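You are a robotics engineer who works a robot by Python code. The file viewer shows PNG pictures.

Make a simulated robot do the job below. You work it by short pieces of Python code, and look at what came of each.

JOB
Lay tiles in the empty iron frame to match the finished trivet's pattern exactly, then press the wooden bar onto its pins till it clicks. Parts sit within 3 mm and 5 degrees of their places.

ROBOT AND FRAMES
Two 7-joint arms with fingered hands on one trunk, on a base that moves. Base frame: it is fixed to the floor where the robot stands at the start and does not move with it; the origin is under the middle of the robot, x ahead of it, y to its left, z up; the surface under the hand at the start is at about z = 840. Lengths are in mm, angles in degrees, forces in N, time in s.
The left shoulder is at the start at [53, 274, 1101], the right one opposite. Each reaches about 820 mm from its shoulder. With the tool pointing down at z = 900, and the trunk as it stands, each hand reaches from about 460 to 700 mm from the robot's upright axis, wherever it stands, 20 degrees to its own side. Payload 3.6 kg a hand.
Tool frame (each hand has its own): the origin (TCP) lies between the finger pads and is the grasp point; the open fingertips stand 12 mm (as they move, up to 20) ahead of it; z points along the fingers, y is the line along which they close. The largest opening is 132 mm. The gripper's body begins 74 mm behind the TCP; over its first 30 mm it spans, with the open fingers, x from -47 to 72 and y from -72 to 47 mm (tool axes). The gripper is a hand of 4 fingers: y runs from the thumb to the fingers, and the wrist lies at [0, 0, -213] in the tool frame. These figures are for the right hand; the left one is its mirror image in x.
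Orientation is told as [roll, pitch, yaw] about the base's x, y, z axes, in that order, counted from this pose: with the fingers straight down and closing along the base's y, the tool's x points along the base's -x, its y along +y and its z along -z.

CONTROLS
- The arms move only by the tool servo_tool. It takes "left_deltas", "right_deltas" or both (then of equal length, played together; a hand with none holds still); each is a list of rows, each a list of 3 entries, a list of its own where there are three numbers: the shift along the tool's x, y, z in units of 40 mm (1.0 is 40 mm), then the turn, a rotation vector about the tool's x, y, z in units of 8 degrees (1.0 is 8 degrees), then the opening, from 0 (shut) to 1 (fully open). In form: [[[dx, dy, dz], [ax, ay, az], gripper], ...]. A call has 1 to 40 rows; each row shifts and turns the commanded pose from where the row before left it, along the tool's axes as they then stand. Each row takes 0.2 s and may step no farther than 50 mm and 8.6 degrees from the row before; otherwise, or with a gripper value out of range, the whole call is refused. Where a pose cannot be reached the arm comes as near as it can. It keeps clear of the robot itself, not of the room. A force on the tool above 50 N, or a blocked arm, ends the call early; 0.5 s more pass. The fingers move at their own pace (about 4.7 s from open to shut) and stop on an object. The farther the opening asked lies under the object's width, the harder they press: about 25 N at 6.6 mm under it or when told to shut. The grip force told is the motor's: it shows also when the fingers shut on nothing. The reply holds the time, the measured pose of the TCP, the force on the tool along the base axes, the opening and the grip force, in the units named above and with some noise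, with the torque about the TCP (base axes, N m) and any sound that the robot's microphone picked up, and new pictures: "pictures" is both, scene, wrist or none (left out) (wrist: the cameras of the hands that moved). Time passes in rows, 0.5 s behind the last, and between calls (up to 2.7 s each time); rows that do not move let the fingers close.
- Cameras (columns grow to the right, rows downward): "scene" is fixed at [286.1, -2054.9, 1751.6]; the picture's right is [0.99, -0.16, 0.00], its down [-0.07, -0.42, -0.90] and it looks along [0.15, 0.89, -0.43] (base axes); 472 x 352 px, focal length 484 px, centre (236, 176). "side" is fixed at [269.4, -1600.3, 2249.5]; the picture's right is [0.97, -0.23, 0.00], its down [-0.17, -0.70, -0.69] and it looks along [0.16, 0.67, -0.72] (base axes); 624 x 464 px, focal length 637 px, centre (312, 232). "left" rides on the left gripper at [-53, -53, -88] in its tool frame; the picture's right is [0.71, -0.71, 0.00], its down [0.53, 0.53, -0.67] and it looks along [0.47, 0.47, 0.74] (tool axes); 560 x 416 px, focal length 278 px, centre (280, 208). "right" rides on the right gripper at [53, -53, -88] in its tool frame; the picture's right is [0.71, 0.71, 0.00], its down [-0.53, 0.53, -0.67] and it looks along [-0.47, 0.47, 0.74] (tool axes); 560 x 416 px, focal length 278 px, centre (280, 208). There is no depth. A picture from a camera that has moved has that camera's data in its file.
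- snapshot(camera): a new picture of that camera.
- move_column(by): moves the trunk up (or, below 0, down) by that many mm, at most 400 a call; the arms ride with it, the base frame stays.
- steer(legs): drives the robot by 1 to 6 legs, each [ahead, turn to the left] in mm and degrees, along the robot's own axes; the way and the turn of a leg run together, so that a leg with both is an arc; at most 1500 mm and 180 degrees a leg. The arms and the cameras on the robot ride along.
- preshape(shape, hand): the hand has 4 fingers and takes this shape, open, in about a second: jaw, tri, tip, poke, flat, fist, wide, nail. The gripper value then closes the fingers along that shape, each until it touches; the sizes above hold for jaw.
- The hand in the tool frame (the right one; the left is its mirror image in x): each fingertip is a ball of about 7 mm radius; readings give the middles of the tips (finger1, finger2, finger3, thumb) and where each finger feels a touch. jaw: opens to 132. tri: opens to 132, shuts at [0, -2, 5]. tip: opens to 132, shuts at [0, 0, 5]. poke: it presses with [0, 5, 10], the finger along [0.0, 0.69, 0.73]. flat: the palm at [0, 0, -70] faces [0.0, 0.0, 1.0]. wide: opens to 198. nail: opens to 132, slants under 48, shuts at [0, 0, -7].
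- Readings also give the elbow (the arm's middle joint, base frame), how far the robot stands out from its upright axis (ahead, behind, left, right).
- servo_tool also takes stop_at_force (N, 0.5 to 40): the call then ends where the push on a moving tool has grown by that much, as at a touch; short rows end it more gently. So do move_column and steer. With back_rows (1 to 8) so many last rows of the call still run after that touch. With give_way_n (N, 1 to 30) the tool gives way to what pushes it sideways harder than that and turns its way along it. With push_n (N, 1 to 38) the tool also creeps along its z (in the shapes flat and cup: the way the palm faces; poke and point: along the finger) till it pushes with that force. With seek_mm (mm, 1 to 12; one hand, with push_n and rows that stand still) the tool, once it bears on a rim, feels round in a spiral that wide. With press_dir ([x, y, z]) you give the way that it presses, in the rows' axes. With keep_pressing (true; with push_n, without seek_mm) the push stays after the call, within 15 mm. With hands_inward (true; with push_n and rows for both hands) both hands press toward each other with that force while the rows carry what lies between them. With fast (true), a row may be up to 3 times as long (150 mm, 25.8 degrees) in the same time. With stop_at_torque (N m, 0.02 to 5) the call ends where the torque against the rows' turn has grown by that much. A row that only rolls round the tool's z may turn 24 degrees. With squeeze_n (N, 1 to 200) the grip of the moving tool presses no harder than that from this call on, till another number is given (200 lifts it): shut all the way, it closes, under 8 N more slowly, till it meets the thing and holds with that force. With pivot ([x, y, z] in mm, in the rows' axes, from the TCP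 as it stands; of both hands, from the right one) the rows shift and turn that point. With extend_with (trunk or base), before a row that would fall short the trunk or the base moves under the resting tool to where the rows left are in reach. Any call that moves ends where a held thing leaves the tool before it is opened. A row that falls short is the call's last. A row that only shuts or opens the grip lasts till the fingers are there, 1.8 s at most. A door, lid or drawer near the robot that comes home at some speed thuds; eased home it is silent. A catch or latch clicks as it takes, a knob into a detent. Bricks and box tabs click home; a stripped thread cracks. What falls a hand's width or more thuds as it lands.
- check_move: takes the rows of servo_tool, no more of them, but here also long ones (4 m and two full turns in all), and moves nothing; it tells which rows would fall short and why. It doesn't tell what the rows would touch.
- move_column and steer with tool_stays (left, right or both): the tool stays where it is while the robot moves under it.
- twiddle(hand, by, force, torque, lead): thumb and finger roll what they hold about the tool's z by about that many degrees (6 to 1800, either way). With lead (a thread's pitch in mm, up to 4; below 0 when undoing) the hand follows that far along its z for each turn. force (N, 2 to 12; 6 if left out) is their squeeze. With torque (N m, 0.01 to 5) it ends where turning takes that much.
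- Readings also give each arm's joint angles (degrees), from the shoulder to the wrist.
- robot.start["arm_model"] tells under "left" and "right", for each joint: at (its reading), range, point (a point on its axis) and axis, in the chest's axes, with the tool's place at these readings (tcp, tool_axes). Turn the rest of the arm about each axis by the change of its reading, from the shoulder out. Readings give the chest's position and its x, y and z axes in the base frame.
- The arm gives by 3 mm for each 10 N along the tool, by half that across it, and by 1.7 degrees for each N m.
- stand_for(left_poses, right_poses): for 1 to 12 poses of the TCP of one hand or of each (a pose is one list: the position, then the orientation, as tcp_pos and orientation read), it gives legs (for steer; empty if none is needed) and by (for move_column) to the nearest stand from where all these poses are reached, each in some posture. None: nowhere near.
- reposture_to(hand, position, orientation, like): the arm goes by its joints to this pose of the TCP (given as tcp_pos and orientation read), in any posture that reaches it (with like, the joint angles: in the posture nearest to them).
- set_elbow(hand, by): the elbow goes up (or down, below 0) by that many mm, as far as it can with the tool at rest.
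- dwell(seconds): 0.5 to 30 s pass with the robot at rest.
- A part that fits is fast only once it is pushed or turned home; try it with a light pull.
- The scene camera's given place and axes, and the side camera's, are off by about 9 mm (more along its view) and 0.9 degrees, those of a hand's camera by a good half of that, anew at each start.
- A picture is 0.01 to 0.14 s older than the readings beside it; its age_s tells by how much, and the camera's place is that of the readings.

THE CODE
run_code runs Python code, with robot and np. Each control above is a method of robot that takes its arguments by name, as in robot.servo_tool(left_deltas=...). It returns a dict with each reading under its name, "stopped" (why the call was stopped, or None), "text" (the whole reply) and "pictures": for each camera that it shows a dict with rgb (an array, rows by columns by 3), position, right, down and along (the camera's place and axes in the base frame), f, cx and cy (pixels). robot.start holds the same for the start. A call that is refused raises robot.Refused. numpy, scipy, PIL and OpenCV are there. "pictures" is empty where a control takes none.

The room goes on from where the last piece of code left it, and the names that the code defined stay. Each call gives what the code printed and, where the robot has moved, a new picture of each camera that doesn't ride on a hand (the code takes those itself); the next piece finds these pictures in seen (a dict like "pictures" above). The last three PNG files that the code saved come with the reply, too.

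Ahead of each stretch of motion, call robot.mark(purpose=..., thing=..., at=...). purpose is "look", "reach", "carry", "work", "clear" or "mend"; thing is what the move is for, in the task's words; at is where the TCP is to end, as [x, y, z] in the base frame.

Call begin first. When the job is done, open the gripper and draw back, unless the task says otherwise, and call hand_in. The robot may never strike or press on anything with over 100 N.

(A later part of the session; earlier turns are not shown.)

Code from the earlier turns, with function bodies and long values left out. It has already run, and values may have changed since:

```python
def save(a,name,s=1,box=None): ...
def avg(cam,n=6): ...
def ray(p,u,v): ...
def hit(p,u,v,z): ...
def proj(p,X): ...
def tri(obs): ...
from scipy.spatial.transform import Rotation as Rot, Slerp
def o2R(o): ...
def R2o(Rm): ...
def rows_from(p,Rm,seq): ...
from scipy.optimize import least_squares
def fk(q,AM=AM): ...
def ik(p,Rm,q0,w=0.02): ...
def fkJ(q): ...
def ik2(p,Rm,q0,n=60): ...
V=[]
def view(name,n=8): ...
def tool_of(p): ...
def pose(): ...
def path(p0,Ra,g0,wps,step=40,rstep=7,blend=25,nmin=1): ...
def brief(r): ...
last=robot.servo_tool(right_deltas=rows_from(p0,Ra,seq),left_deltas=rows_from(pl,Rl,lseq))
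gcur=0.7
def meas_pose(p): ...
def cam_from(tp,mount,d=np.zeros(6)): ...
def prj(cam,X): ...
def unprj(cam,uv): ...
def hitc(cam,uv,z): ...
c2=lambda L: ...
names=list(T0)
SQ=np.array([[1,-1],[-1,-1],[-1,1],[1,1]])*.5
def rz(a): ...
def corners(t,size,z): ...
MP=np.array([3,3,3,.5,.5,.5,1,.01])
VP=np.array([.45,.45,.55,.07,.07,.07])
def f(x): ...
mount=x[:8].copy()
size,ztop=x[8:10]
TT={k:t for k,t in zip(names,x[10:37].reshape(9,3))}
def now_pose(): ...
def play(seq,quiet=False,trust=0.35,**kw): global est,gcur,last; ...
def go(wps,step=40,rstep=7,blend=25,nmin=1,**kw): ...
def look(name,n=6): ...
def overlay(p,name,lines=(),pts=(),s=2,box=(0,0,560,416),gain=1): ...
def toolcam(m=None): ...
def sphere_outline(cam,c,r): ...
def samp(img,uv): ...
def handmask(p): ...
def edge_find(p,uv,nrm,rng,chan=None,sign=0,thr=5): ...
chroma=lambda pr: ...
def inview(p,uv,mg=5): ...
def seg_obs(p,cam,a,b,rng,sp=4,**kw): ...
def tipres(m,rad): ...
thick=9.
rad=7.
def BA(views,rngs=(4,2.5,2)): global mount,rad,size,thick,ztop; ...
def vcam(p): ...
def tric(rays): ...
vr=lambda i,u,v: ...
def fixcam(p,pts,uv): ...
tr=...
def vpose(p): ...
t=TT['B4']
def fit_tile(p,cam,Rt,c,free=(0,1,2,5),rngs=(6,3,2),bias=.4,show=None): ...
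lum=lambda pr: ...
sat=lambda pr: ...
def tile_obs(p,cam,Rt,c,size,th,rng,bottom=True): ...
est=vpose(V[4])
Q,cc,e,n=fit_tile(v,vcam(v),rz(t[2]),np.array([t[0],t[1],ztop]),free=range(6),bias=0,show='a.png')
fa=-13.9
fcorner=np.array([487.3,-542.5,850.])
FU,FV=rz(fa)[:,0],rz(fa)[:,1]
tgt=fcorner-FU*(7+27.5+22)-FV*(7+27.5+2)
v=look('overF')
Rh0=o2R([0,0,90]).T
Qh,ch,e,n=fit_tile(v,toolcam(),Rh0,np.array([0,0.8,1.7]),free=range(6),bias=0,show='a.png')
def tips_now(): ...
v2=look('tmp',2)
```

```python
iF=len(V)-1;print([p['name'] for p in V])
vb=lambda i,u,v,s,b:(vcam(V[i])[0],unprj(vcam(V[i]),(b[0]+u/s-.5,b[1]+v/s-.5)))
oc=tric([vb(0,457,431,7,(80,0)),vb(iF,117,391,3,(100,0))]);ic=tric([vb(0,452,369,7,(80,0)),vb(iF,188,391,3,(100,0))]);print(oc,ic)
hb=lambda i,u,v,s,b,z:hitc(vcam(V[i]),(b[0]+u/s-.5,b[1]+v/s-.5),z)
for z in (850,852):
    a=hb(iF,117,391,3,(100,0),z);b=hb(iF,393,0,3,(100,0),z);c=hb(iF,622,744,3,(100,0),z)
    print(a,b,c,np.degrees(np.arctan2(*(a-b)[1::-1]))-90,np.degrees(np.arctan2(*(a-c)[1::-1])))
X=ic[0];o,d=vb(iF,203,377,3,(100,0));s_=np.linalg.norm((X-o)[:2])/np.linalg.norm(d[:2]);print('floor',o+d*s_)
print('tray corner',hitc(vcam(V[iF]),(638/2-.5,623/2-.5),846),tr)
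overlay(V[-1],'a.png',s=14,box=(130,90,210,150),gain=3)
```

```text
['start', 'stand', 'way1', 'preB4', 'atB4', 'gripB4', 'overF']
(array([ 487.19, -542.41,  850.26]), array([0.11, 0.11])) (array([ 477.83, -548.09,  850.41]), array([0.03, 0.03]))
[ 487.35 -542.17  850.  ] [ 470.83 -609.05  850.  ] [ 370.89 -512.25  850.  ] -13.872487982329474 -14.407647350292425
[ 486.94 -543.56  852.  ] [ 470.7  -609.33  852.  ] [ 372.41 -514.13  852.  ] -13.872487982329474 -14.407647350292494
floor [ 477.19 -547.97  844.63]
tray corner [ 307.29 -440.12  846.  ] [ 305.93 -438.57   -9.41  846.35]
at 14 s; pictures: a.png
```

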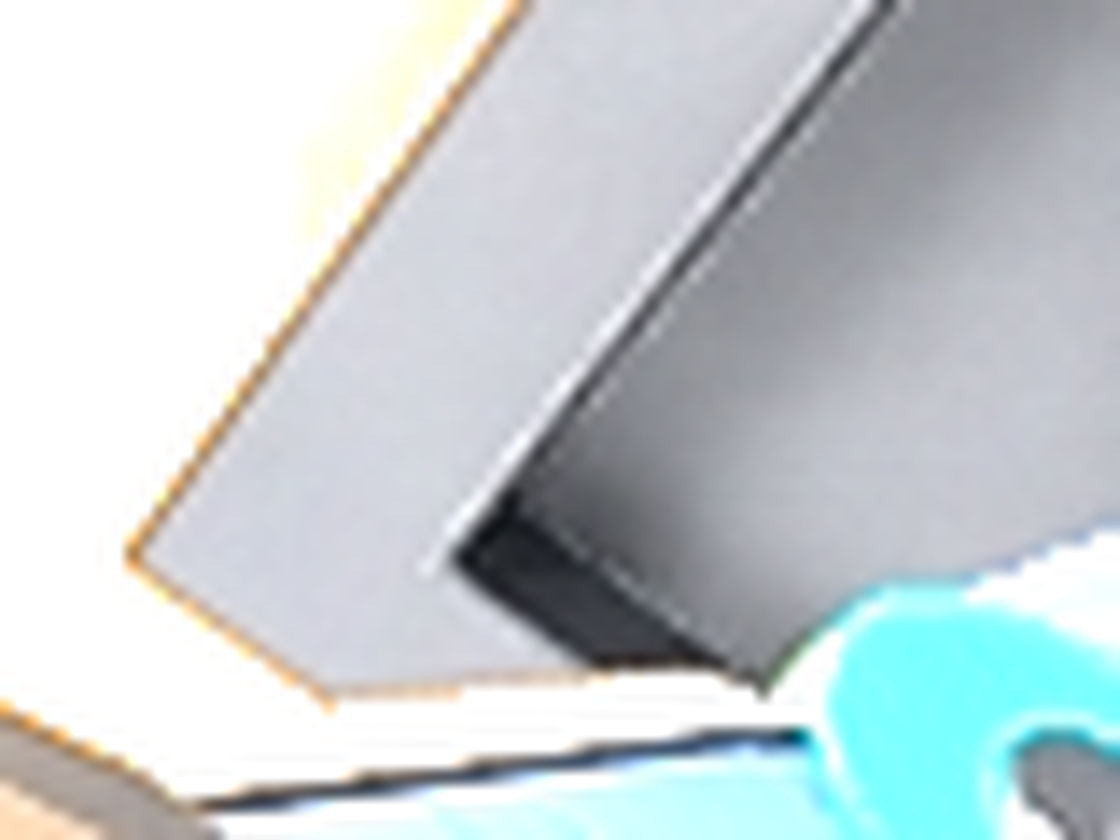

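```python
fa=-14.1;FO=np.array([477.6,-548.1,845.])
def F2W(u,v,z): return FO+rz(fa)@np.array([u,v,z],float)
def W2F(X): return (np.asarray(X)-FO)@rz(fa)
est=V[-1]['tp']
Rp=o2R([0,0,90+fa])
pp=F2W(-27.5-18,-27.5-1.3,12)
robot.mark(purpose='carry',thing='blue corner tile',at=pp.tolist())
go([(pp,Rp,0.3)],step=14,stop_at_force=4)
v=look('downB4');v['gone']=['B4']
cam=vcam(v)
def frame_lines(cam,W=166,L=167):
    ls=[[(0,-W,5.3),(0,0,5.3),(-L,0,5.3)],[(7.8,-W-7.8,5.3),(7.8,7.8,5.3),(-L,7.8,5.3)],[(0,-W,5.3),(-L,-W,5.3)],[(7.8,-W-7.8,5.3),(-L,-W-7.8,5.3)]]
    out=[]
    for l in ls:
        for a,b in zip(l[:-1],l[1:]):
            X=np.array([F2W(*(np.array(a)+(np.array(b)-a)*s)) for s in np.linspace(0,1,20)]);X=X[((X-cam[0])@cam[1])[:,2]>20]
            if len(X)>1: out.append(prj(cam,X))
    return out
overlay(v,'a.png',frame_lines(cam),s=2.3,gain=1.3)
print(W2F(v['tp'][0]))
```

```text
t 16.4 stop stopped in row 5 (right hand): the force on the tool changed by as much as was asked; the commanded pose now lies on the row's line, as far along as the tool got | tcp [ 426.35 -564.74  859.3 ] [-0.08  0.24 75.6 ] | read [426.5, -564.4, 859.9] [-0.1, 0.2, 75.6] F [-0.5, -0.5, 0.2] T [0.0, -0.03, 0.0] gap 51.6 grip 11.6
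     right_fingertips: [[75.4, 0.0, 4.3], [0.4, 31.6, 5.2], [-82.1, 0.4, 2.3], [-0.1, -31.8, 5.9]]
     right_touch: [-, [0.5, 26.9, 5.1], -, [0.5, -28.0, 4.8]]
     right_joint angles: [86.3, 107.3, -113.5, 104.7, -79.0, 58.2, 24.0]
     right joints allow a turn about the tool's z of: [140.0, -190.0]
     stopped in row 5 (right hand): the force on the tool changed by as much as was asked; the commanded pose now lies on the row's line, as far along as the tool got
   rows 5 off target [-0.03  0.38  2.6 ] [-0.24 -0.03 -0.3 ] F [-0.5, -0.5, 0.2] gap 51.6 grip 11.6
[-45.62 -28.44  14.6 ]
at 16 s; pictures: scene, side, a.png
```

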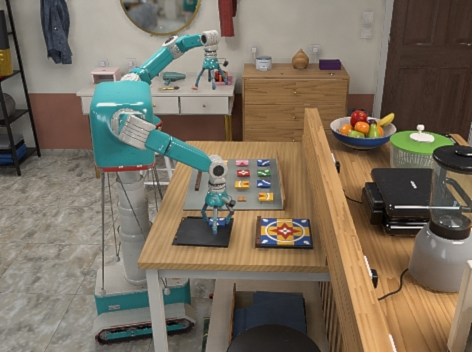

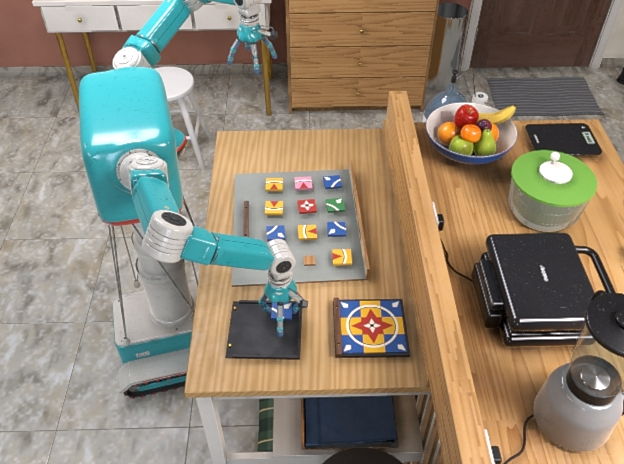

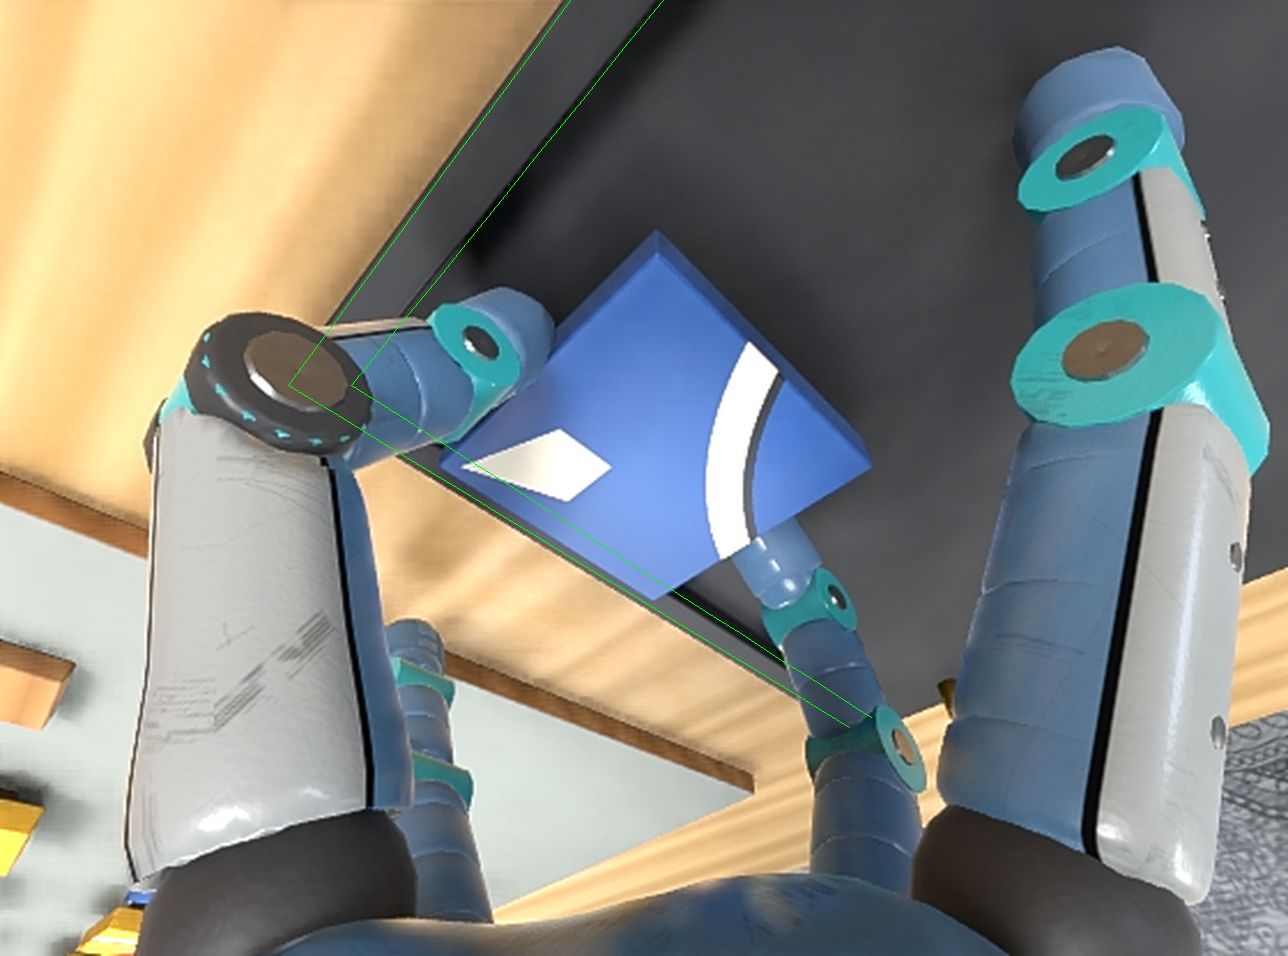

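```python
# frame params: x,y,zrim,angle,rim width,rim height,W,L(rim length),L2(plate length)
FP=np.array([477.6,-548.8,852.,-14.1,7.8,5.3,166.,166.,181.])
def fedges(P):
    w,h,W,L,L2=P[4:9]
    return {'bo':((w,-W-w,0),(w,w,0)),'bi':((0,-W,0),(0,0,0)),'lo':((w,w,0),(-L,w,0)),'li':((0,0,0),(-L,0,0)),'lf':((0,0,-h),(-L,0,-h)),
            'ro':((w,-W-w,0),(-L,-W-w,0)),'ri':((0,-W,0),(-L,-W,0)),'fr':((-L2,w,-h),(-L2,-W-w,-h))}
def fW(P,q): return np.asarray(q,float)@rz(P[3]).T+P[:3]
def frame_obs(p,cam,P,rng,which):
    E=fedges(P);out=[]
    for k in which:
        a,b=[fW(P,q) for q in E[k]]
        for j in range(4):
            s0,s1=j/4,(j+1)/4
            for s_,e,nr in seg_obs(p,cam,a+(b-a)*s0,a+(b-a)*s1,rng,chan=lum,thr=4,sp=5):
                c1,c2_=samp(p['rgb'],np.array([e-nr*2.2,e+nr*2.2]))
                dark=lambda c:c.max()<125 and c.max()-c.min()<16
                wood=lambda c:c[0]>110 and c[0]>c[1]>c[2] and 22<sat(c)<58
                ok=(dark(c1) and wood(c2_)) or (dark(c2_) and wood(c1)) if k in('bo','lo','ro','fr') else dark(c1) and dark(c2_)
                if ok and k in('li','lf'):
                    up=prj(cam,a+(b-a)*(s0+s_/4)+[0,0,1])-prj(cam,a+(b-a)*(s0+s_/4))
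                    ok=((lum(c2_)-lum(c1))*(up@nr)>0)==(k=='li')
                if ok: out.append((k,s0+s_/4,e,nr))
    return out
def fres(cam,P,ob):
    if not ob: return np.zeros(0)
    E=fedges(P);X=fW(P,[np.array(E[k][0])*(1-s_)+np.array(E[k][1])*s_ for k,s_,e,nr in ob])
    return ((prj(cam,X)-np.array([o[2] for o in ob]))*np.array([o[3] for o in ob])).sum(1)
def vis_edges(cam,P):
    c=(cam[0]-P[:3])@rz(P[3]);L=['bi','ri']
    if c[0]<P[4]+6: L.append('bo')
    if c[1]<P[4]+6: L.append('lo')
    if c[1]<-15: L+=['li','lf']
    if c[1]>-P[6]-P[4]-6: L.append('ro')
    if c[0]>-P[8]: L.append('fr')
    return L
def tray_obs(p,cam,rng):
    W=lambda q:np.array(q)@rz(tr[2]).T+[tr[0],tr[1],tr[3]];out=[]
    for a,b in [((0,0,0),(0,150,0)),((0,150,0),(0,460,0)),((0,0,0),(120,0,0)),((120,0,0),(240,0,0)),((240,0,0),(360,0,0))]:
        a=np.array(a,float);b=np.array(b,float)
        for s_,e,nr in seg_obs(p,cam,W(a),W(b),rng,sp=8,chan=sat,thr=8):
            c=samp(p['rgb'],np.array([e-nr*2.2,e+nr*2.2]));c=c[np.argsort(sat(c))]
            if sat(c[0])<12 and lum(c[0])>110 and c[1][0]>c[1][1]>c[1][2]: out.append((a+(b-a)*s_,e,nr))
    return [np.array(z) for z in zip(*out)] if len(out)>3 else None
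rob=lambda r:np.sign(r)*np.sqrt(np.log1p(r*r))
FP0=FP.copy();FS=np.array([5,5,5,1,1,2,2,3,5])
def BA2(views,rngs=(5,2.5),quiet=False):
    global mount,size,ztop,thick,rad,FP,tr
    for rng in rngs:
        O=[];OF=[];OT=[]
        for i,p in enumerate(views):
            cam=vcam(p)
            for j,k in enumerate(names):
                if k in p.get('gone',()): continue
                t=TT[k];o=tile_obs(p,cam,rz(t[2]),np.array([t[0],t[1],ztop]),size,thick,min(rng,3.5))
                if o: O.append((i,j,o))
            OF.append(frame_obs(p,cam,FP,rng,vis_edges(cam,FP)));OT.append(tray_obs(p,cam,rng))
        def f(x):
            m=x[:8];sz,z,th,ra=x[8:12];T=x[12:39].reshape(9,3);P=x[40:49];t_=x[49:53];D=x[53:].reshape(-1,6)
            cams=[cam_from(p['tp'],m,d) for p,d in zip(views,D)]
            r=[((prj(cams[i],(o[0]*[sz,sz,th])@rz(T[j,2]).T+[T[j,0],T[j,1],z])-o[1])*o[2]).sum(1)+x[39] for i,j,o in O]
            r+=[fres(c,P,o) for c,o in zip(cams,OF)]
            r+=[((prj(c,o[0]@rz(t_[2]).T+t_[[0,1,3]])-o[1])*o[2]).sum(1) for c,o in zip(cams,OT) if o]
            return np.concatenate([rob(np.concatenate(r)/.4)*.6,tipres(m,ra)/1.5,m/MP,(D/VP).ravel(),[x[39]/.2,m[6]/.3],(P-FP0)/FS])
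        x0=np.r_[mount,size,ztop,thick,rad,np.array([TT[k] for k in names]).ravel(),0,FP,tr,np.array([p['d'] for p in views]).ravel()]
        s=least_squares(f,x0,x_scale='jac',max_nfev=15);x=s.x
        mount=x[:8].copy();size,ztop,thick,rad=x[8:12];FP=x[40:49].copy();tr=x[49:53].copy()
        for k,t in zip(names,x[12:39].reshape(9,3)): TT[k]=t
        for p,d in zip(views,x[53:].reshape(-1,6)): p['d']=d
    sd=np.sqrt(np.diag(np.linalg.pinv(s.jac.T@s.jac)))
    print('n',len(s.fun),'rms',np.sqrt(np.mean(s.fun**2)),'bias',x[39]);print(x[:12],x[7]);print(sd[:12]);print('frame',FP,sd[40:49],'tray',tr)
    if not quiet: print(np.c_[x[12:39].reshape(9,3),sd[12:39].reshape(9,3)]);print(x[53:].reshape(-1,6))
    return OF
OF=BA2(V)
fa=FP[3];FO=FP[:3]-[0,0,FP[5]]
def frame_lines(cam):
    out=[]
    for a,b in fedges(FP).values():
        X=fW(FP,[np.array(a)+(np.array(b)-a)*s for s in np.linspace(0,1,20)]);X=X[((X-cam[0])@cam[1])[:,2]>20]
        if len(X)>1: out.append(prj(cam,X))
    return out
v=V[-1];overlay(v,'a.png',frame_lines(vcam(v)),[o[2] for o in OF[-1]],s=2.3,gain=1.3)
a,B=vpose(v);Q,cc,e,n=fit_tile(v,vcam(v),B@Qh,a+B@ch,free=range(6),bias=0)
print('tcp',W2F(a),'tile',W2F(cc),Rot.from_matrix(rz(fa).T@Q).as_rotvec(degrees=True),e,n)
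```

```text
n 2149 rms 0.35501385381267 bias -0.08176174002632783
[ -1.78  -0.46   3.22   0.16   0.05   0.12  -0.22  -0.    54.83 862.09   9.01   7.45] -0.00046751533601288874
[0.37 0.34 0.78 0.05 0.09 0.09 0.26 0.   0.14 0.83 0.08 0.38]
frame [ 478.61 -547.79  850.94  -14.34    7.75    6.    166.    166.    185.6 ] [0.37 0.44 0.91 0.14 0.05 0.3  2.   3.   1.11] tray [ 305.3  -438.9    -9.35  845.84]
[[ 539.87 -401.19   -7.31    0.31    0.36    0.14]
 [ 634.09 -416.52  -12.3     0.37    0.44    0.14]
 [ 463.69 -276.9    -7.46    0.44    0.46    0.25]
 [ 557.44 -292.73   -7.79    0.41    0.46    0.36]
 [ 647.49 -302.05  -11.86    0.59    0.59    1.02]
 [ 478.77 -168.84  -13.58    0.64    0.61    0.6 ]
 [ 581.38 -184.83   -5.52    0.63    0.64    0.87]
 [ 499.8   -60.1   -12.44    0.87    0.84    0.97]
 [ 687.69  -91.45   -6.65    1.04    0.94    1.75]]
[[-0.24  0.1  -0.06 -0.03  0.03  0.05]
 [-0.2   0.14 -0.45  0.    0.04  0.01]
 [-0.26 -0.25  0.05  0.05  0.03  0.01]
 [ 0.74 -0.63  0.01 -0.01 -0.01 -0.07]
 [-0.34  0.65  0.67  0.04 -0.    0.04]
 [ 0.35 -0.12  0.03  0.01 -0.02 -0.  ]
 [ 0.18  0.26 -0.07 -0.   -0.   -0.01]
 [-0.23 -0.16 -0.16  0.01  0.    0.  ]]
tcp [-46.59 -29.4   14.49] tile [-46.23 -30.27  15.07] [-1.03  0.19 -0.12] 0.27 132
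at 16 s; pictures: a.png
```

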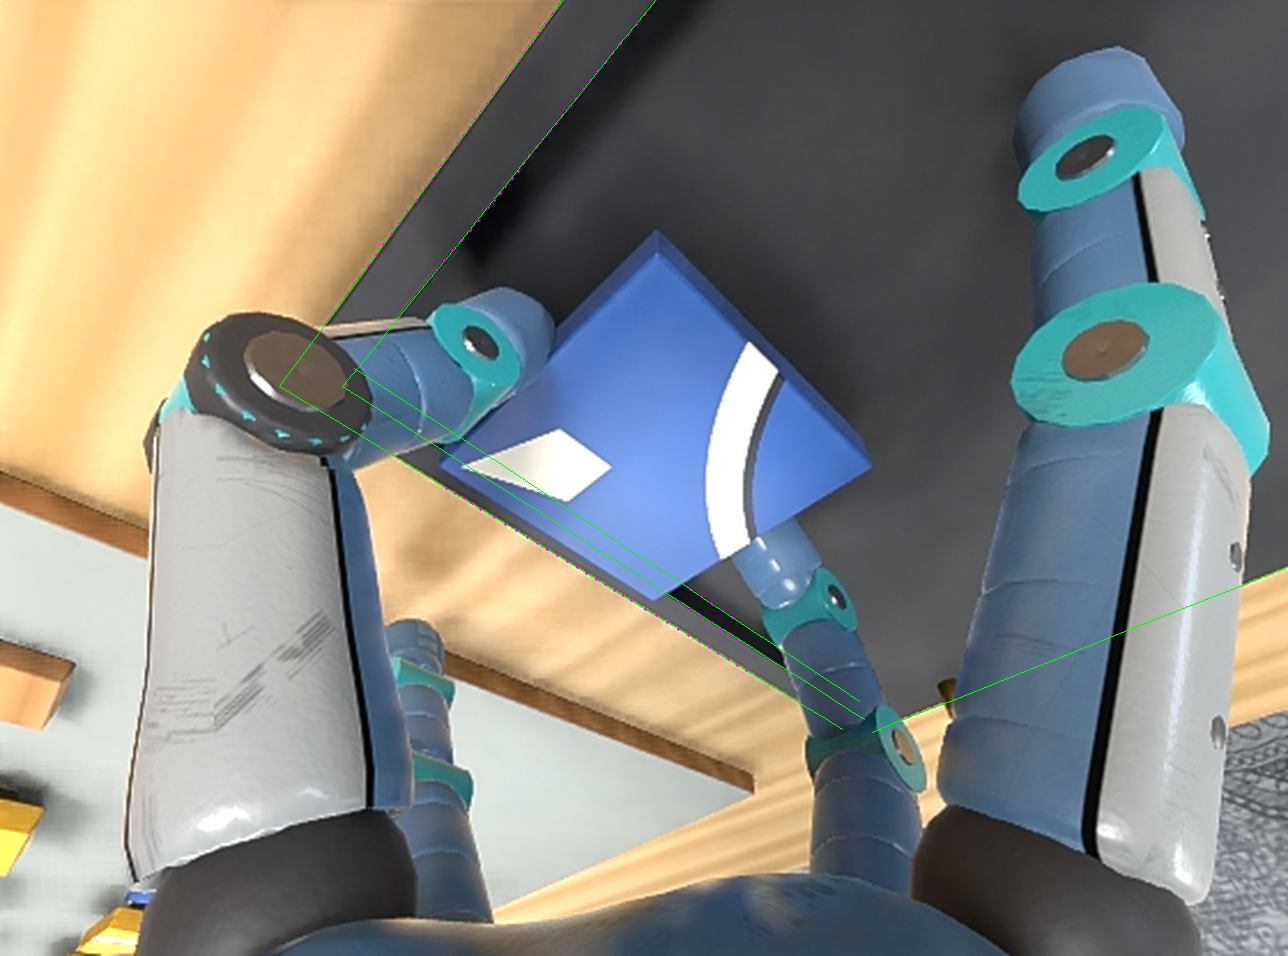

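```python
est=vpose(V[-1])
robot.mark(purpose='carry',thing='blue corner tile',at=(est[0]-[0,0,1]).tolist())
play([(est[0]-[0,0,1],est[1],0.3),(est[0]-[0,0,1],est[1],0.45)])
v=look('relB4');v['gone']=['B4']
print(tips_now().round(0).tolist())
overlay(v,'a.png',frame_lines(vcam(v)),s=2.3,gain=1.1)
```

```text
t 17.9 stop None | tcp [ 426.79 -562.53  858.08] [-0.02  0.11 75.62] | read [426.7, -565.1, 859.0] [-0.1, 0.2, 75.6] F [0.5, -0.1, 2.6] T [0.03, 0.05, -0.02] gap 57.3 grip 0.1
     right_fingertips: [[75.4, 0.0, 4.3], [0.2, 32.9, 5.7], [-81.7, 0.0, 1.4], [0.3, -34.9, 5.2]]
     right_touch: [-, [-0.9, 33.8, 12.6], -, [-1.8, -38.3, 12.4]]
     right_joint angles: [86.2, 107.1, -113.4, 104.5, -78.8, 58.1, 23.9]
     right joints allow a turn about the tool's z of: [140.0, -190.0]
   rows 2 off target [0.55 0.92 0.1 ] [0.06 0.01 0.01] F [0.5, -0.1, 2.6] gap 57.3 grip 0.1
[[77.0, -1.0, 5.0], [1.0, 32.0, 5.0], [-81.0, -0.0, 1.0], [1.0, -36.0, 6.0]]
at 18 s; pictures: scene, side, a.png
```

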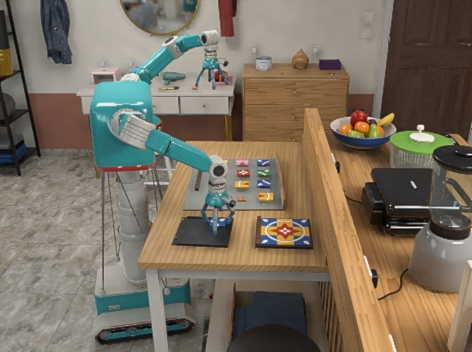

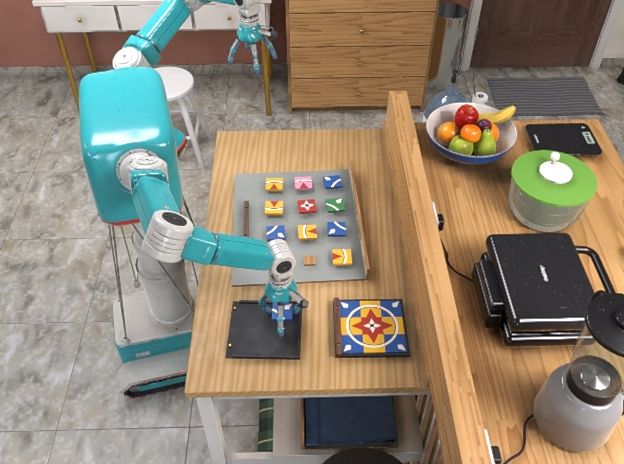

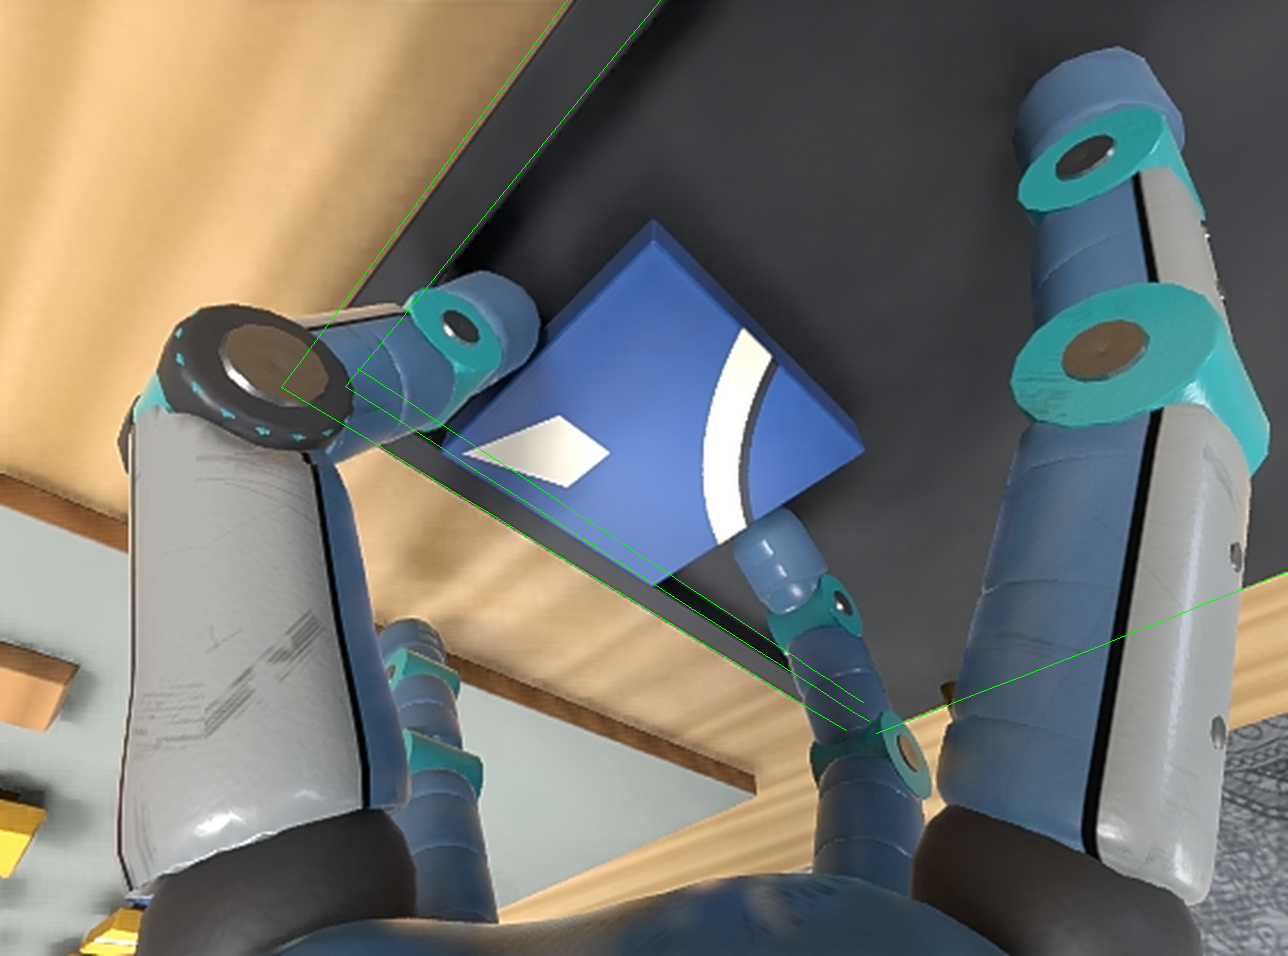

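```python
chrm=lambda pr:(pr.max(-1)-pr.min(-1))
def tile_obs(p,cam,Rt,c,size,th,rng,bottom=True):
    out=[];sc=np.array([size,size,th]);W=lambda q:c+Rt@(q*sc);dz=np.array([0,0,-1.]);cu=prj(cam,c)
    if ((c-cam[0])@cam[1])[2]<40: return None
    for i in range(4):
        a=np.r_[SQ[i],0];b=np.r_[SQ[(i+1)%4],0]
        n=Rt@(a+b);vis=n@(cam[0]-W((a+b)/2))>0
        um=prj(cam,W((a+b)/2));tg=prj(cam,W(b))-prj(cam,W(a));tg/=np.linalg.norm(tg);nr=np.array([-tg[1],tg[0]])
        sg=1 if nr@(cu-um)>0 else -1
        wid=abs((um-prj(cam,W((a+b)/2+dz)))@nr)
        L=[]
        if vis:
            if bottom: L.append((a+dz,b+dz,sat if (rng>2.6 or wid<4.5) else chrm,8))
            if wid>2.5: L.append((a,b,lum,5))
        else: L.append((a,b,chrm,8))
        for a_,b_,ch,thr in L:
            for s,e,nr in seg_obs(p,cam,W(a_),W(b_),rng,chan=ch,sign=sg,thr=thr): out.append((a_+(b_-a_)*s,e,nr))
    return [np.array(z) for z in zip(*out)] if len(out)>3 else None
_tipres=tipres
def tipres(m,rad): return np.r_[_tipres(m,rad),(m[2]-2.0)/.25*1.5]
OF=BA2(V,rngs=(2.5,),quiet=True)
fa=FP[3];FO=FP[:3]-[0,0,FP[5]];print(FO)
v=V[-1];a,B=vpose(v)
for fr in [(0,1,5),(0,1,2,5)]:
    Q,cc,e,n=fit_tile(v,vcam(v),rz(fa),F2W(-46,-29.5,thick),free=fr,bias=0,show='a.png')
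    print('tcp',W2F(a),'tile',W2F(cc),Rot.from_matrix(rz(fa).T@Q).as_rotvec(degrees=True),e,n)
for i in (5,6,7):
    Qh,ch,e,n=fit_tile(V[i],toolcam(),Rh0,np.array([0,0.8,1.0]),free=range(6),bias=0);print(ch,Rot.from_matrix(Qh@Rh0.T).as_rotvec(degrees=True),e,n)
```

```text
n 2293 rms 0.3074064616027542 bias -0.033859135059135466
[ -1.54  -0.59   2.13   0.12  -0.01   0.14  -0.13  -0.    54.7  863.25   8.56   7.01] -0.00036918853278326017
[0.35 0.32 0.24 0.04 0.09 0.09 0.25 0.   0.13 0.44 0.07 0.22]
frame [ 478.67 -547.78  852.27  -14.38    7.72    5.99  165.98  165.98  185.22] [0.33 0.4  0.52 0.13 0.05 0.21 2.   3.   1.01] tray [ 305.68 -438.89   -9.37  847.09]
[ 478.67 -547.78  846.28]
tcp [-45.85 -28.73  12.4 ] tile [-45.68 -29.1    8.56] [0.   0.   0.29] 0.32 131
tcp [-45.85 -28.73  12.4 ] tile [-45.42 -29.3    9.16] [0.  0.  0.2] 0.14 130
[0.45 0.41 0.04] [0.02 0.02 0.16] 0.11 128
[0.47 0.36 0.28] [-0.15  0.82  0.09] 0.12 129
[ 0.63 -0.02 -0.54] [-0.34  0.15  0.1 ] 0.15 131
at 18 s; pictures: a.png
```

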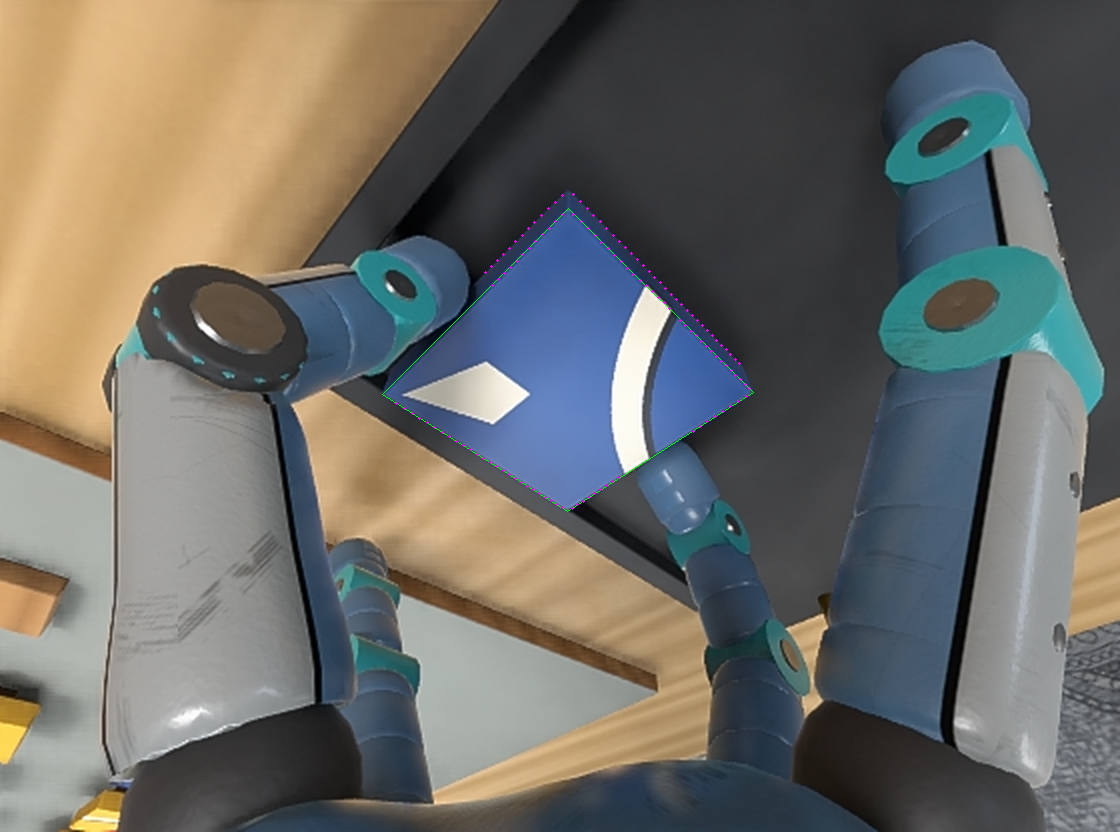

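```python
est=vpose(V[-1]);est=(est[0]-[0,0,.5],est[1])
def tip_pose(tipF,Rm,tip):
    return F2W(*tipF)-Rm@np.array(tip)
def tilt(Rm,dirF,ang):
    ax=rz(fa)@np.cross(dirF,[0,0,1.])
    return Rot.from_rotvec(ax*ang,degrees=True).as_matrix()@Rm
Rp=o2R([0,0,90+fa]);Rt=tilt(Rp,[1,0,0],13);tip=[0,35.5,5.2]
print('thumb',W2F(tip_pose((-81,-32.5,9),Rt,tip)+Rt@[0,-35.5,5]))
a=tip_pose((-81,-32.5,8.8),Rt,tip);b=tip_pose((-60.7,-30.0,8.8),Rt,tip)
robot.mark(purpose='work',thing='blue corner tile',at=b.tolist())
seq=path(est[0],est[1],gcur,[(a,Rt,gcur)],rstep=8)+path(a,Rt,gcur,[(b,Rt,gcur)],step=10)
play(seq,stop_at_force=6)
v=look('pushB4');v['gone']=['B4']
overlay(v,'a.png',frame_lines(vcam(v)),s=2.3,gain=1.1)
```

```text
thumb [-11.86 -32.5   25.17]
t 20.1 stop None | tcp [ 443.84 -569.34  866.74] [-13.02  -0.23  75.57] | read [445.8, -571.6, 868.2] [-13.0, -0.2, 75.6] F [-1.2, -0.2, -0.6] T [0.01, -0.04, -0.01] gap 59.5 grip 0.1
     right_fingertips: [[89.8, 0.2, -3.3], [0.5, 36.1, 5.3], [-92.8, -0.1, -5.7], [0.3, -34.9, 5.2]]
     right_joint angles: [84.8, 112.4, -112.1, 110.7, -88.8, 46.6, 29.9]
     right joints allow a turn about the tool's z of: [140.0, -200.0]
   rows 9 off target [ 0.02 -0.4  -0.66] [ 0.21 -0.06 -0.04] F [-1.2, -0.2, -0.6] gap 59.5 grip 0.1
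at 20 s; pictures: scene, side, a.png
```

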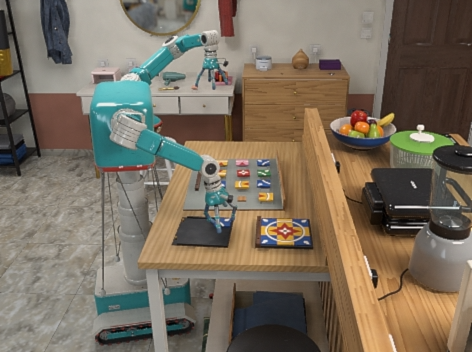

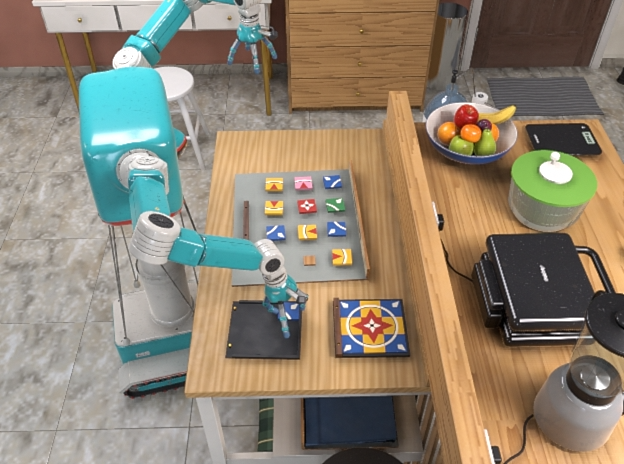

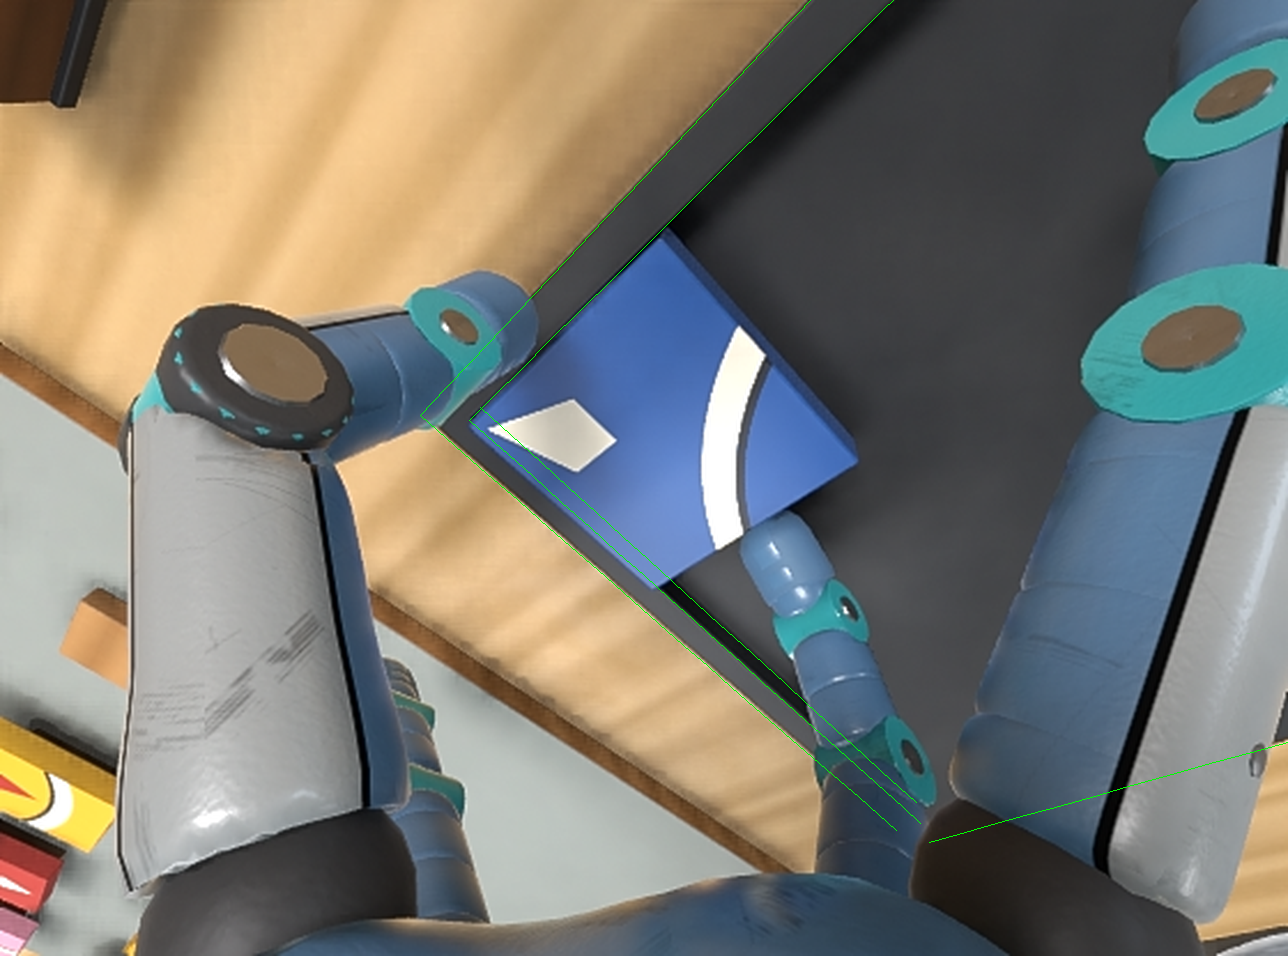

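```python
GONE=['B4'];PL={};TH=9.0
def locate(v,rngs=(5,2.5),use_frame=True,use_tray=True):
    for rng in rngs:
        cam=vcam(v)
        O=[(TT[k],tile_obs(v,cam,rz(TT[k][2]),np.array([*TT[k][:2],ztop]),size,thick,rng)) for k in names if k not in v.get('gone',())] if use_tray else []
        of=frame_obs(v,cam,FP,rng,vis_edges(cam,FP)) if use_frame else [];ot=tray_obs(v,cam,rng) if use_tray else None
        def f(d):
            c=cam_from(v['tp'],mount,d)
            r=[((prj(c,(o[0]*[size,size,thick])@rz(t[2]).T+[t[0],t[1],ztop])-o[1])*o[2]).sum(1) for t,o in O if o]+[fres(c,FP,of)]
            if ot: r.append(((prj(c,ot[0]@rz(tr[2]).T+tr[[0,1,3]])-ot[1])*ot[2]).sum(1))
            return np.r_[rob(np.concatenate(r)/max(.4,rng/6))*.6,d/VP]
        s=least_squares(f,v['d']);v['d']=s.x
    r=fres(vcam(v),FP,of)
    print('   locate d',s.x,'n',len(s.fun),'rms %.2f'%np.sqrt(np.mean(s.fun**2)),{k:(sum(o[0]==k for o in of),round(float(np.median([x for x,o in zip(r,of) if o[0]==k])),2)) for k in set(o[0] for o in of)})
    return of
def top_fit(v,u0,v0,a0=0,edges=(0,1,2,3),rngs=(3.5,2)):
    cam=vcam(v);x=np.array([u0,v0,a0],float)
    W=lambda q,x:FO+(np.asarray(q)*size@rz(x[2]).T+[x[0],x[1],TH])@rz(fa).T
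    for rng in rngs:
        ob=[];cu=prj(cam,W([0,0,0],x))
        for i in edges:
            a=np.r_[SQ[i],0];b=np.r_[SQ[(i+1)%4],0]
            vis=(rz(fa)@(a+b))@(cam[0]-W((a+b)/2,x))>0
            um=prj(cam,W((a+b)/2,x));tg=prj(cam,W(b,x))-prj(cam,W(a,x));tg/=np.linalg.norm(tg);nr=np.array([-tg[1],tg[0]]);sg=1 if nr@(cu-um)>0 else -1
            kw=dict(chan=lum,sign=sg,thr=5) if vis else dict(thr=10)
            ob+=[(a+(b-a)*s_,e,n_,i) for s_,e,n_ in seg_obs(v,cam,W(a,x),W(b,x),rng,**kw)]
        o=[np.array(z) for z in zip(*ob)]
        s=least_squares(lambda y:np.r_[((prj(cam,W(o[0],y))-o[1])*o[2]).sum(1),(y-[u0,v0,a0])*.02],x,loss='cauchy',f_scale=.5);x=s.x
    v.setdefault('draw',[]).append((prj(cam,W(np.c_[SQ,np.zeros(4)][[0,1,2,3,0]],x)),o[1]))
    return x,{int(i):(int((o[3]==i).sum()),round(float(np.median(s.fun[:-3][o[3]==i])),2)) for i in set(o[3])}
def show(v,name='a.png',s=2.3,box=(0,0,560,416),lines=True):
    dr=v.get('draw',[])
    overlay(v,name,(frame_lines(vcam(v))+[d[0] for d in dr]) if lines else [],[q for d in dr for q in d[1]] if lines else [],s=s,box=box)
v=V[-1];locate(v,use_tray=False);print(top_fit(v,-27.5,-27.5));show(v,s=4,box=(160,70,400,300))
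a,B=vpose(v);print('finger',W2F(a+B@[0,35.8,5.2]))
```

```text
locate d [-0.14  0.43  0.04  0.02 -0.01  0.03] n 120 rms 0.28 {'lf': (10, 0.18), 'bi': (27, 0.19), 'lo': (34, 0.04), 'li': (11, -0.38), 'bo': (32, -0.13)}
(array([-28.04, -27.58,  -0.03]), {0: (32, -0.15), 1: (17, 0.29), 2: (25, -0.24), 3: (14, 0.31)})
finger [-61.11 -29.94   8.11]
at 20 s; pictures: a.png
```

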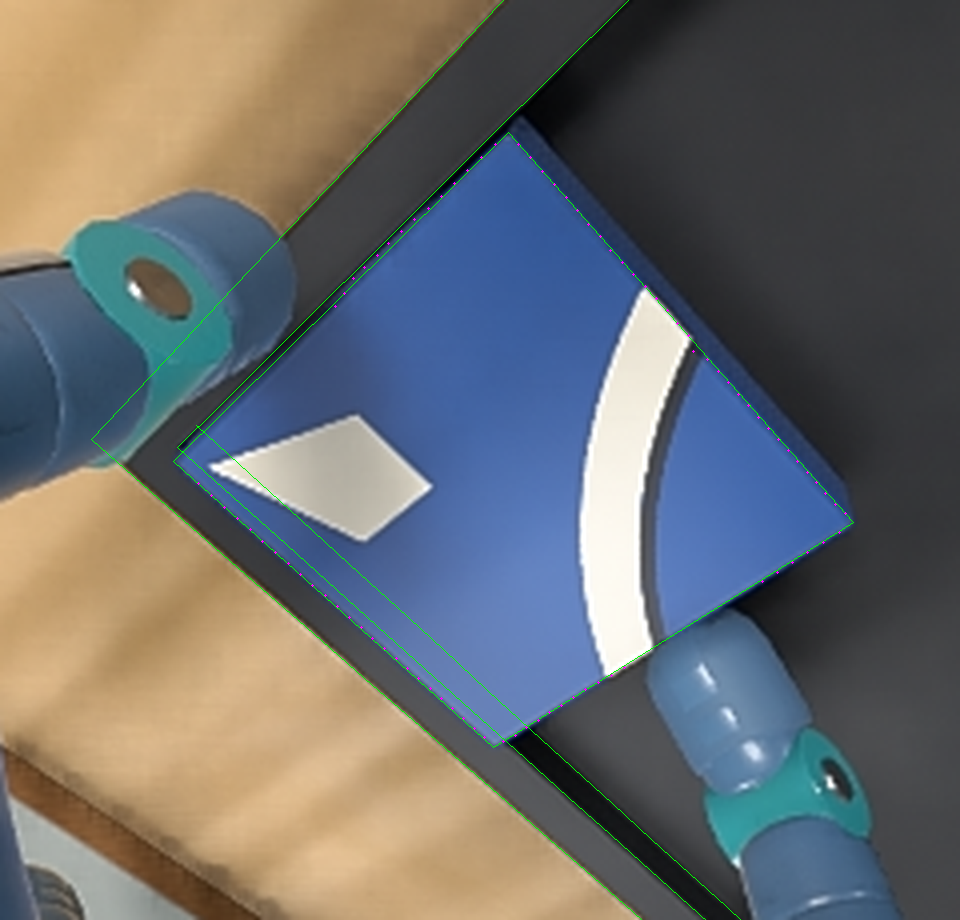

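```python
PL['B4']=np.array([-28.04,-27.58,0])
W2T=lambda X:(np.asarray(X)-tr[[0,1,3]])@rz(tr[2])
print('sign bottom',W2T(hitc(vcam(V[2]),(97/2,60/2),tr[3])),W2T(hitc(vcam(V[2]),(103/2,230/2),tr[3])),W2T(hitc(vcam(V[1]),(284/2-.5,215/2-.5),tr[3])))
us=W2T(hitc(vcam(V[2]),(97/2,60/2),tr[3]))[0]
for i,u,v_ in [(2,10,0),(2,38,270),(1,266,235),(1,584,533),(0,553,601)]:
    o,d=vr(i,u,v_);o2=W2T(o);d2=d@rz(tr[2]);print('top',o2+d2*(us-o2[0])/d2[0])
for k in names: print(k,W2T([*TT[k][:2],ztop]))
# thumb joints from the pictures (in the plane x = half width)
tc=toolcam()
for nm,u,v_,xx in [('knuckle62',228,312,9),('dip62',388,275,8),('knuckle62 outer',133,310,9),('knuckle62 low',180,264,9),('back mid',295,271,3),('back dip',343,259,3),('knuckle51',258,320,9),('dip51',417,298,8)]:
    d=unprj(tc,(u/2-.5,v_/2-.5));print(nm,tc[0]+d*(xx-tc[0][0])/d[0])
for nm,u,v_,xx in [('f2 knuckle62',793,660,9),('f2 dip62',740,530,8),('f2 outer',815,675,9),('f2 back',783,620,5),('f2 back',760,565,5)]:
    d=unprj(tc,(u/2-.5,v_/2-.5));print(nm,tc[0]+d*(xx-tc[0][0])/d[0])
save(avg('scene',6)['rgb'],'a.png',8,(165,120,300,255))
```

```text
sign bottom [381.49 119.79   0.  ] [382.97 196.25   0.  ] [379.32   1.09   0.  ]
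top [381.49  94.6   41.21]
top [381.49 191.35  46.11]
top [381.49   1.56  35.99]
top [381.49 474.31  33.74]
top [381.49 476.39  36.16]
B4 [225.23  75.05  16.16]
Y4 [320.32  75.1   16.16]
B2 [130.03 185.31  16.16]
Y3 [225.24 185.1   16.16]
B3 [315.25 190.35  16.16]
Y2 [127.23 294.55  16.16]
R [231.17 295.63  16.16]
Y1 [130.23 405.22  16.16]
B1 [320.91 405.06  16.16]
knuckle62 [  9.   -56.31 -39.56]
dip62 [  8.   -44.33 -14.56]
knuckle62 outer [  9.   -61.68 -45.5 ]
knuckle62 low [  9.   -61.85 -37.41]
back mid [  3.   -53.88 -19.58]
back dip [  3.   -49.87 -10.36]
knuckle51 [  9.   -53.87 -38.23]
dip51 [  8.   -39.35 -14.8 ]
f2 knuckle62 [  9.    50.47 -39.04]
f2 dip62 [  8.    46.43 -10.88]
f2 outer [  9.    58.63 -39.35]
f2 back [  5.    61.67 -25.35]
f2 back [  5.    58.56 -12.89]
at 20 s; pictures: a.png
```

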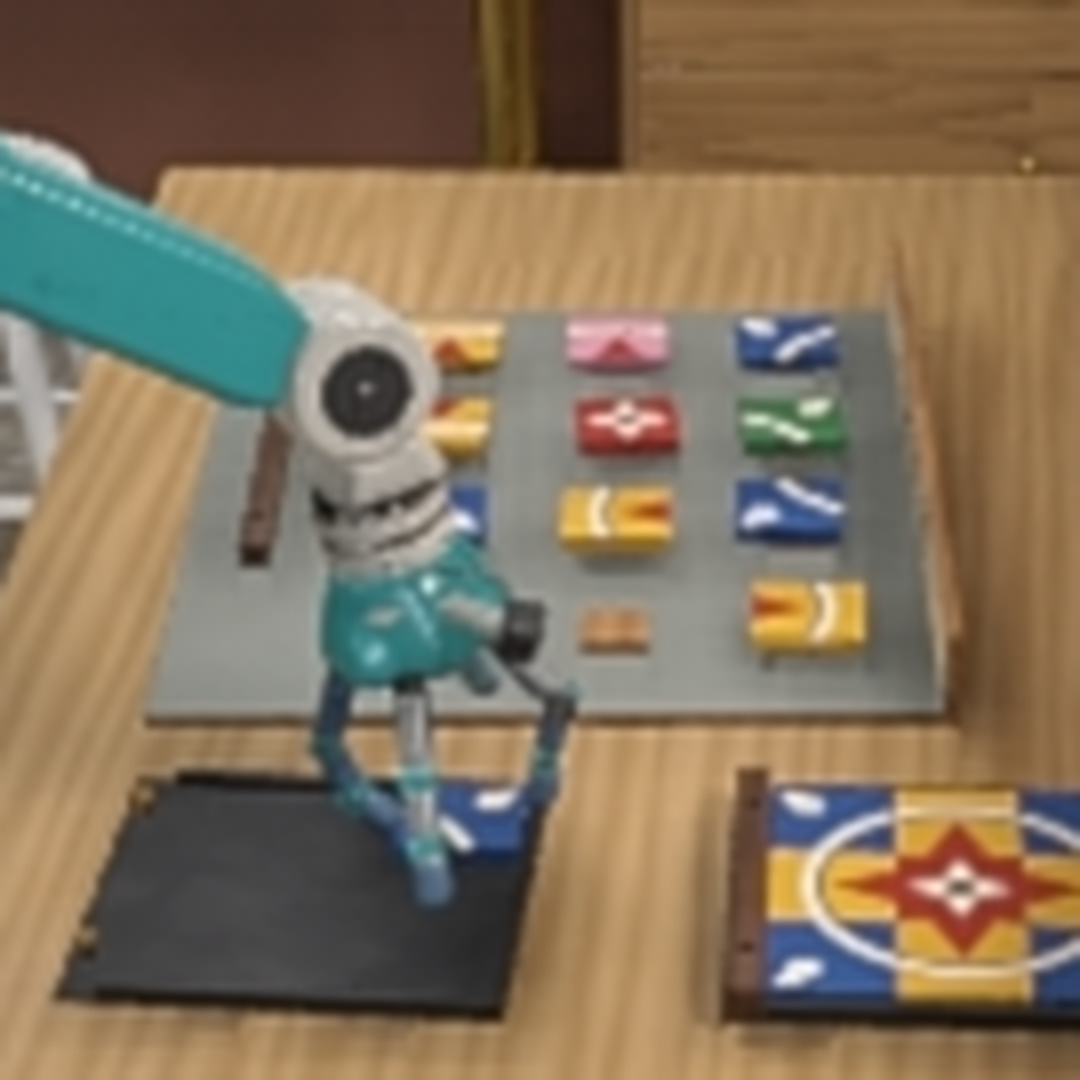

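```python
def reach(k,thing,dyaw=90,g=0.48,off=(0,0,0),back=(-3,0,0),zt=912):
    t=TT[k];Rg=o2R([0,0,dyaw+t[2]]);pg=np.array([t[0],t[1],ztop+2.2])+off
    robot.mark(purpose='reach',thing=thing,at=pg.tolist())
    p1=est[0]+rz(fa)@np.array(back,float);p1[2]=900
    R1=Slerp([0,1],Rot.from_matrix([est[1],Rg]))(0.15).as_matrix()
    go([(p1,R1,g),(np.r_[pg[:2],zt],Rg,g),(pg+[0,0,1],Rg,g)],step=40,blend=22,quiet=True)
    print('   tips',last['right_fingertips'],last.get('right_touch'))
    v=look('at'+k);v['gone']=list(GONE)+[k]
    locate(v,use_frame=False)
    Q,cc,e,n=fit_tile(v,vcam(v),rz(t[2]),np.array([t[0],t[1],ztop]),bias=0,rngs=(5,3,2),show='a.png')
    a,B=vpose(v)
    print('   tile',cc,Rot.from_matrix(Q).as_rotvec(degrees=True)[2].round(2),'was',t,e,n,'| in tool',(cc-a)@B,'hand',R2o(B))
    return v,Q,cc
est=vpose(V[-1])
v,Q,cc=reach('Y4','yellow edge tile',off=(-.6,0,0))
```

```text
rows 11 off target [ 0.01  0.45 -1.22] [-0.32 -0.07  0.08] F [-0.2, 0.2, 0.2] gap 63.3 grip 0.0
   tips [[89.8, 0.2, -3.3], [-0.1, 38.0, 5.3], [-92.5, 0.1, -6.3], [0.8, -37.4, 5.1]] None
   locate d [-0.62  0.33  0.78  0.06  0.08  0.01] n 143 rms 0.69 {}
   tile [ 634.38 -417.3   863.56] -12.48 was [ 633.95 -416.97  -12.31] 0.06 133 | in tool [ 0.74 -1.84  2.45] hand [-0.05  0.25 77.78]
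at 23 s; pictures: scene, side, a.png
```

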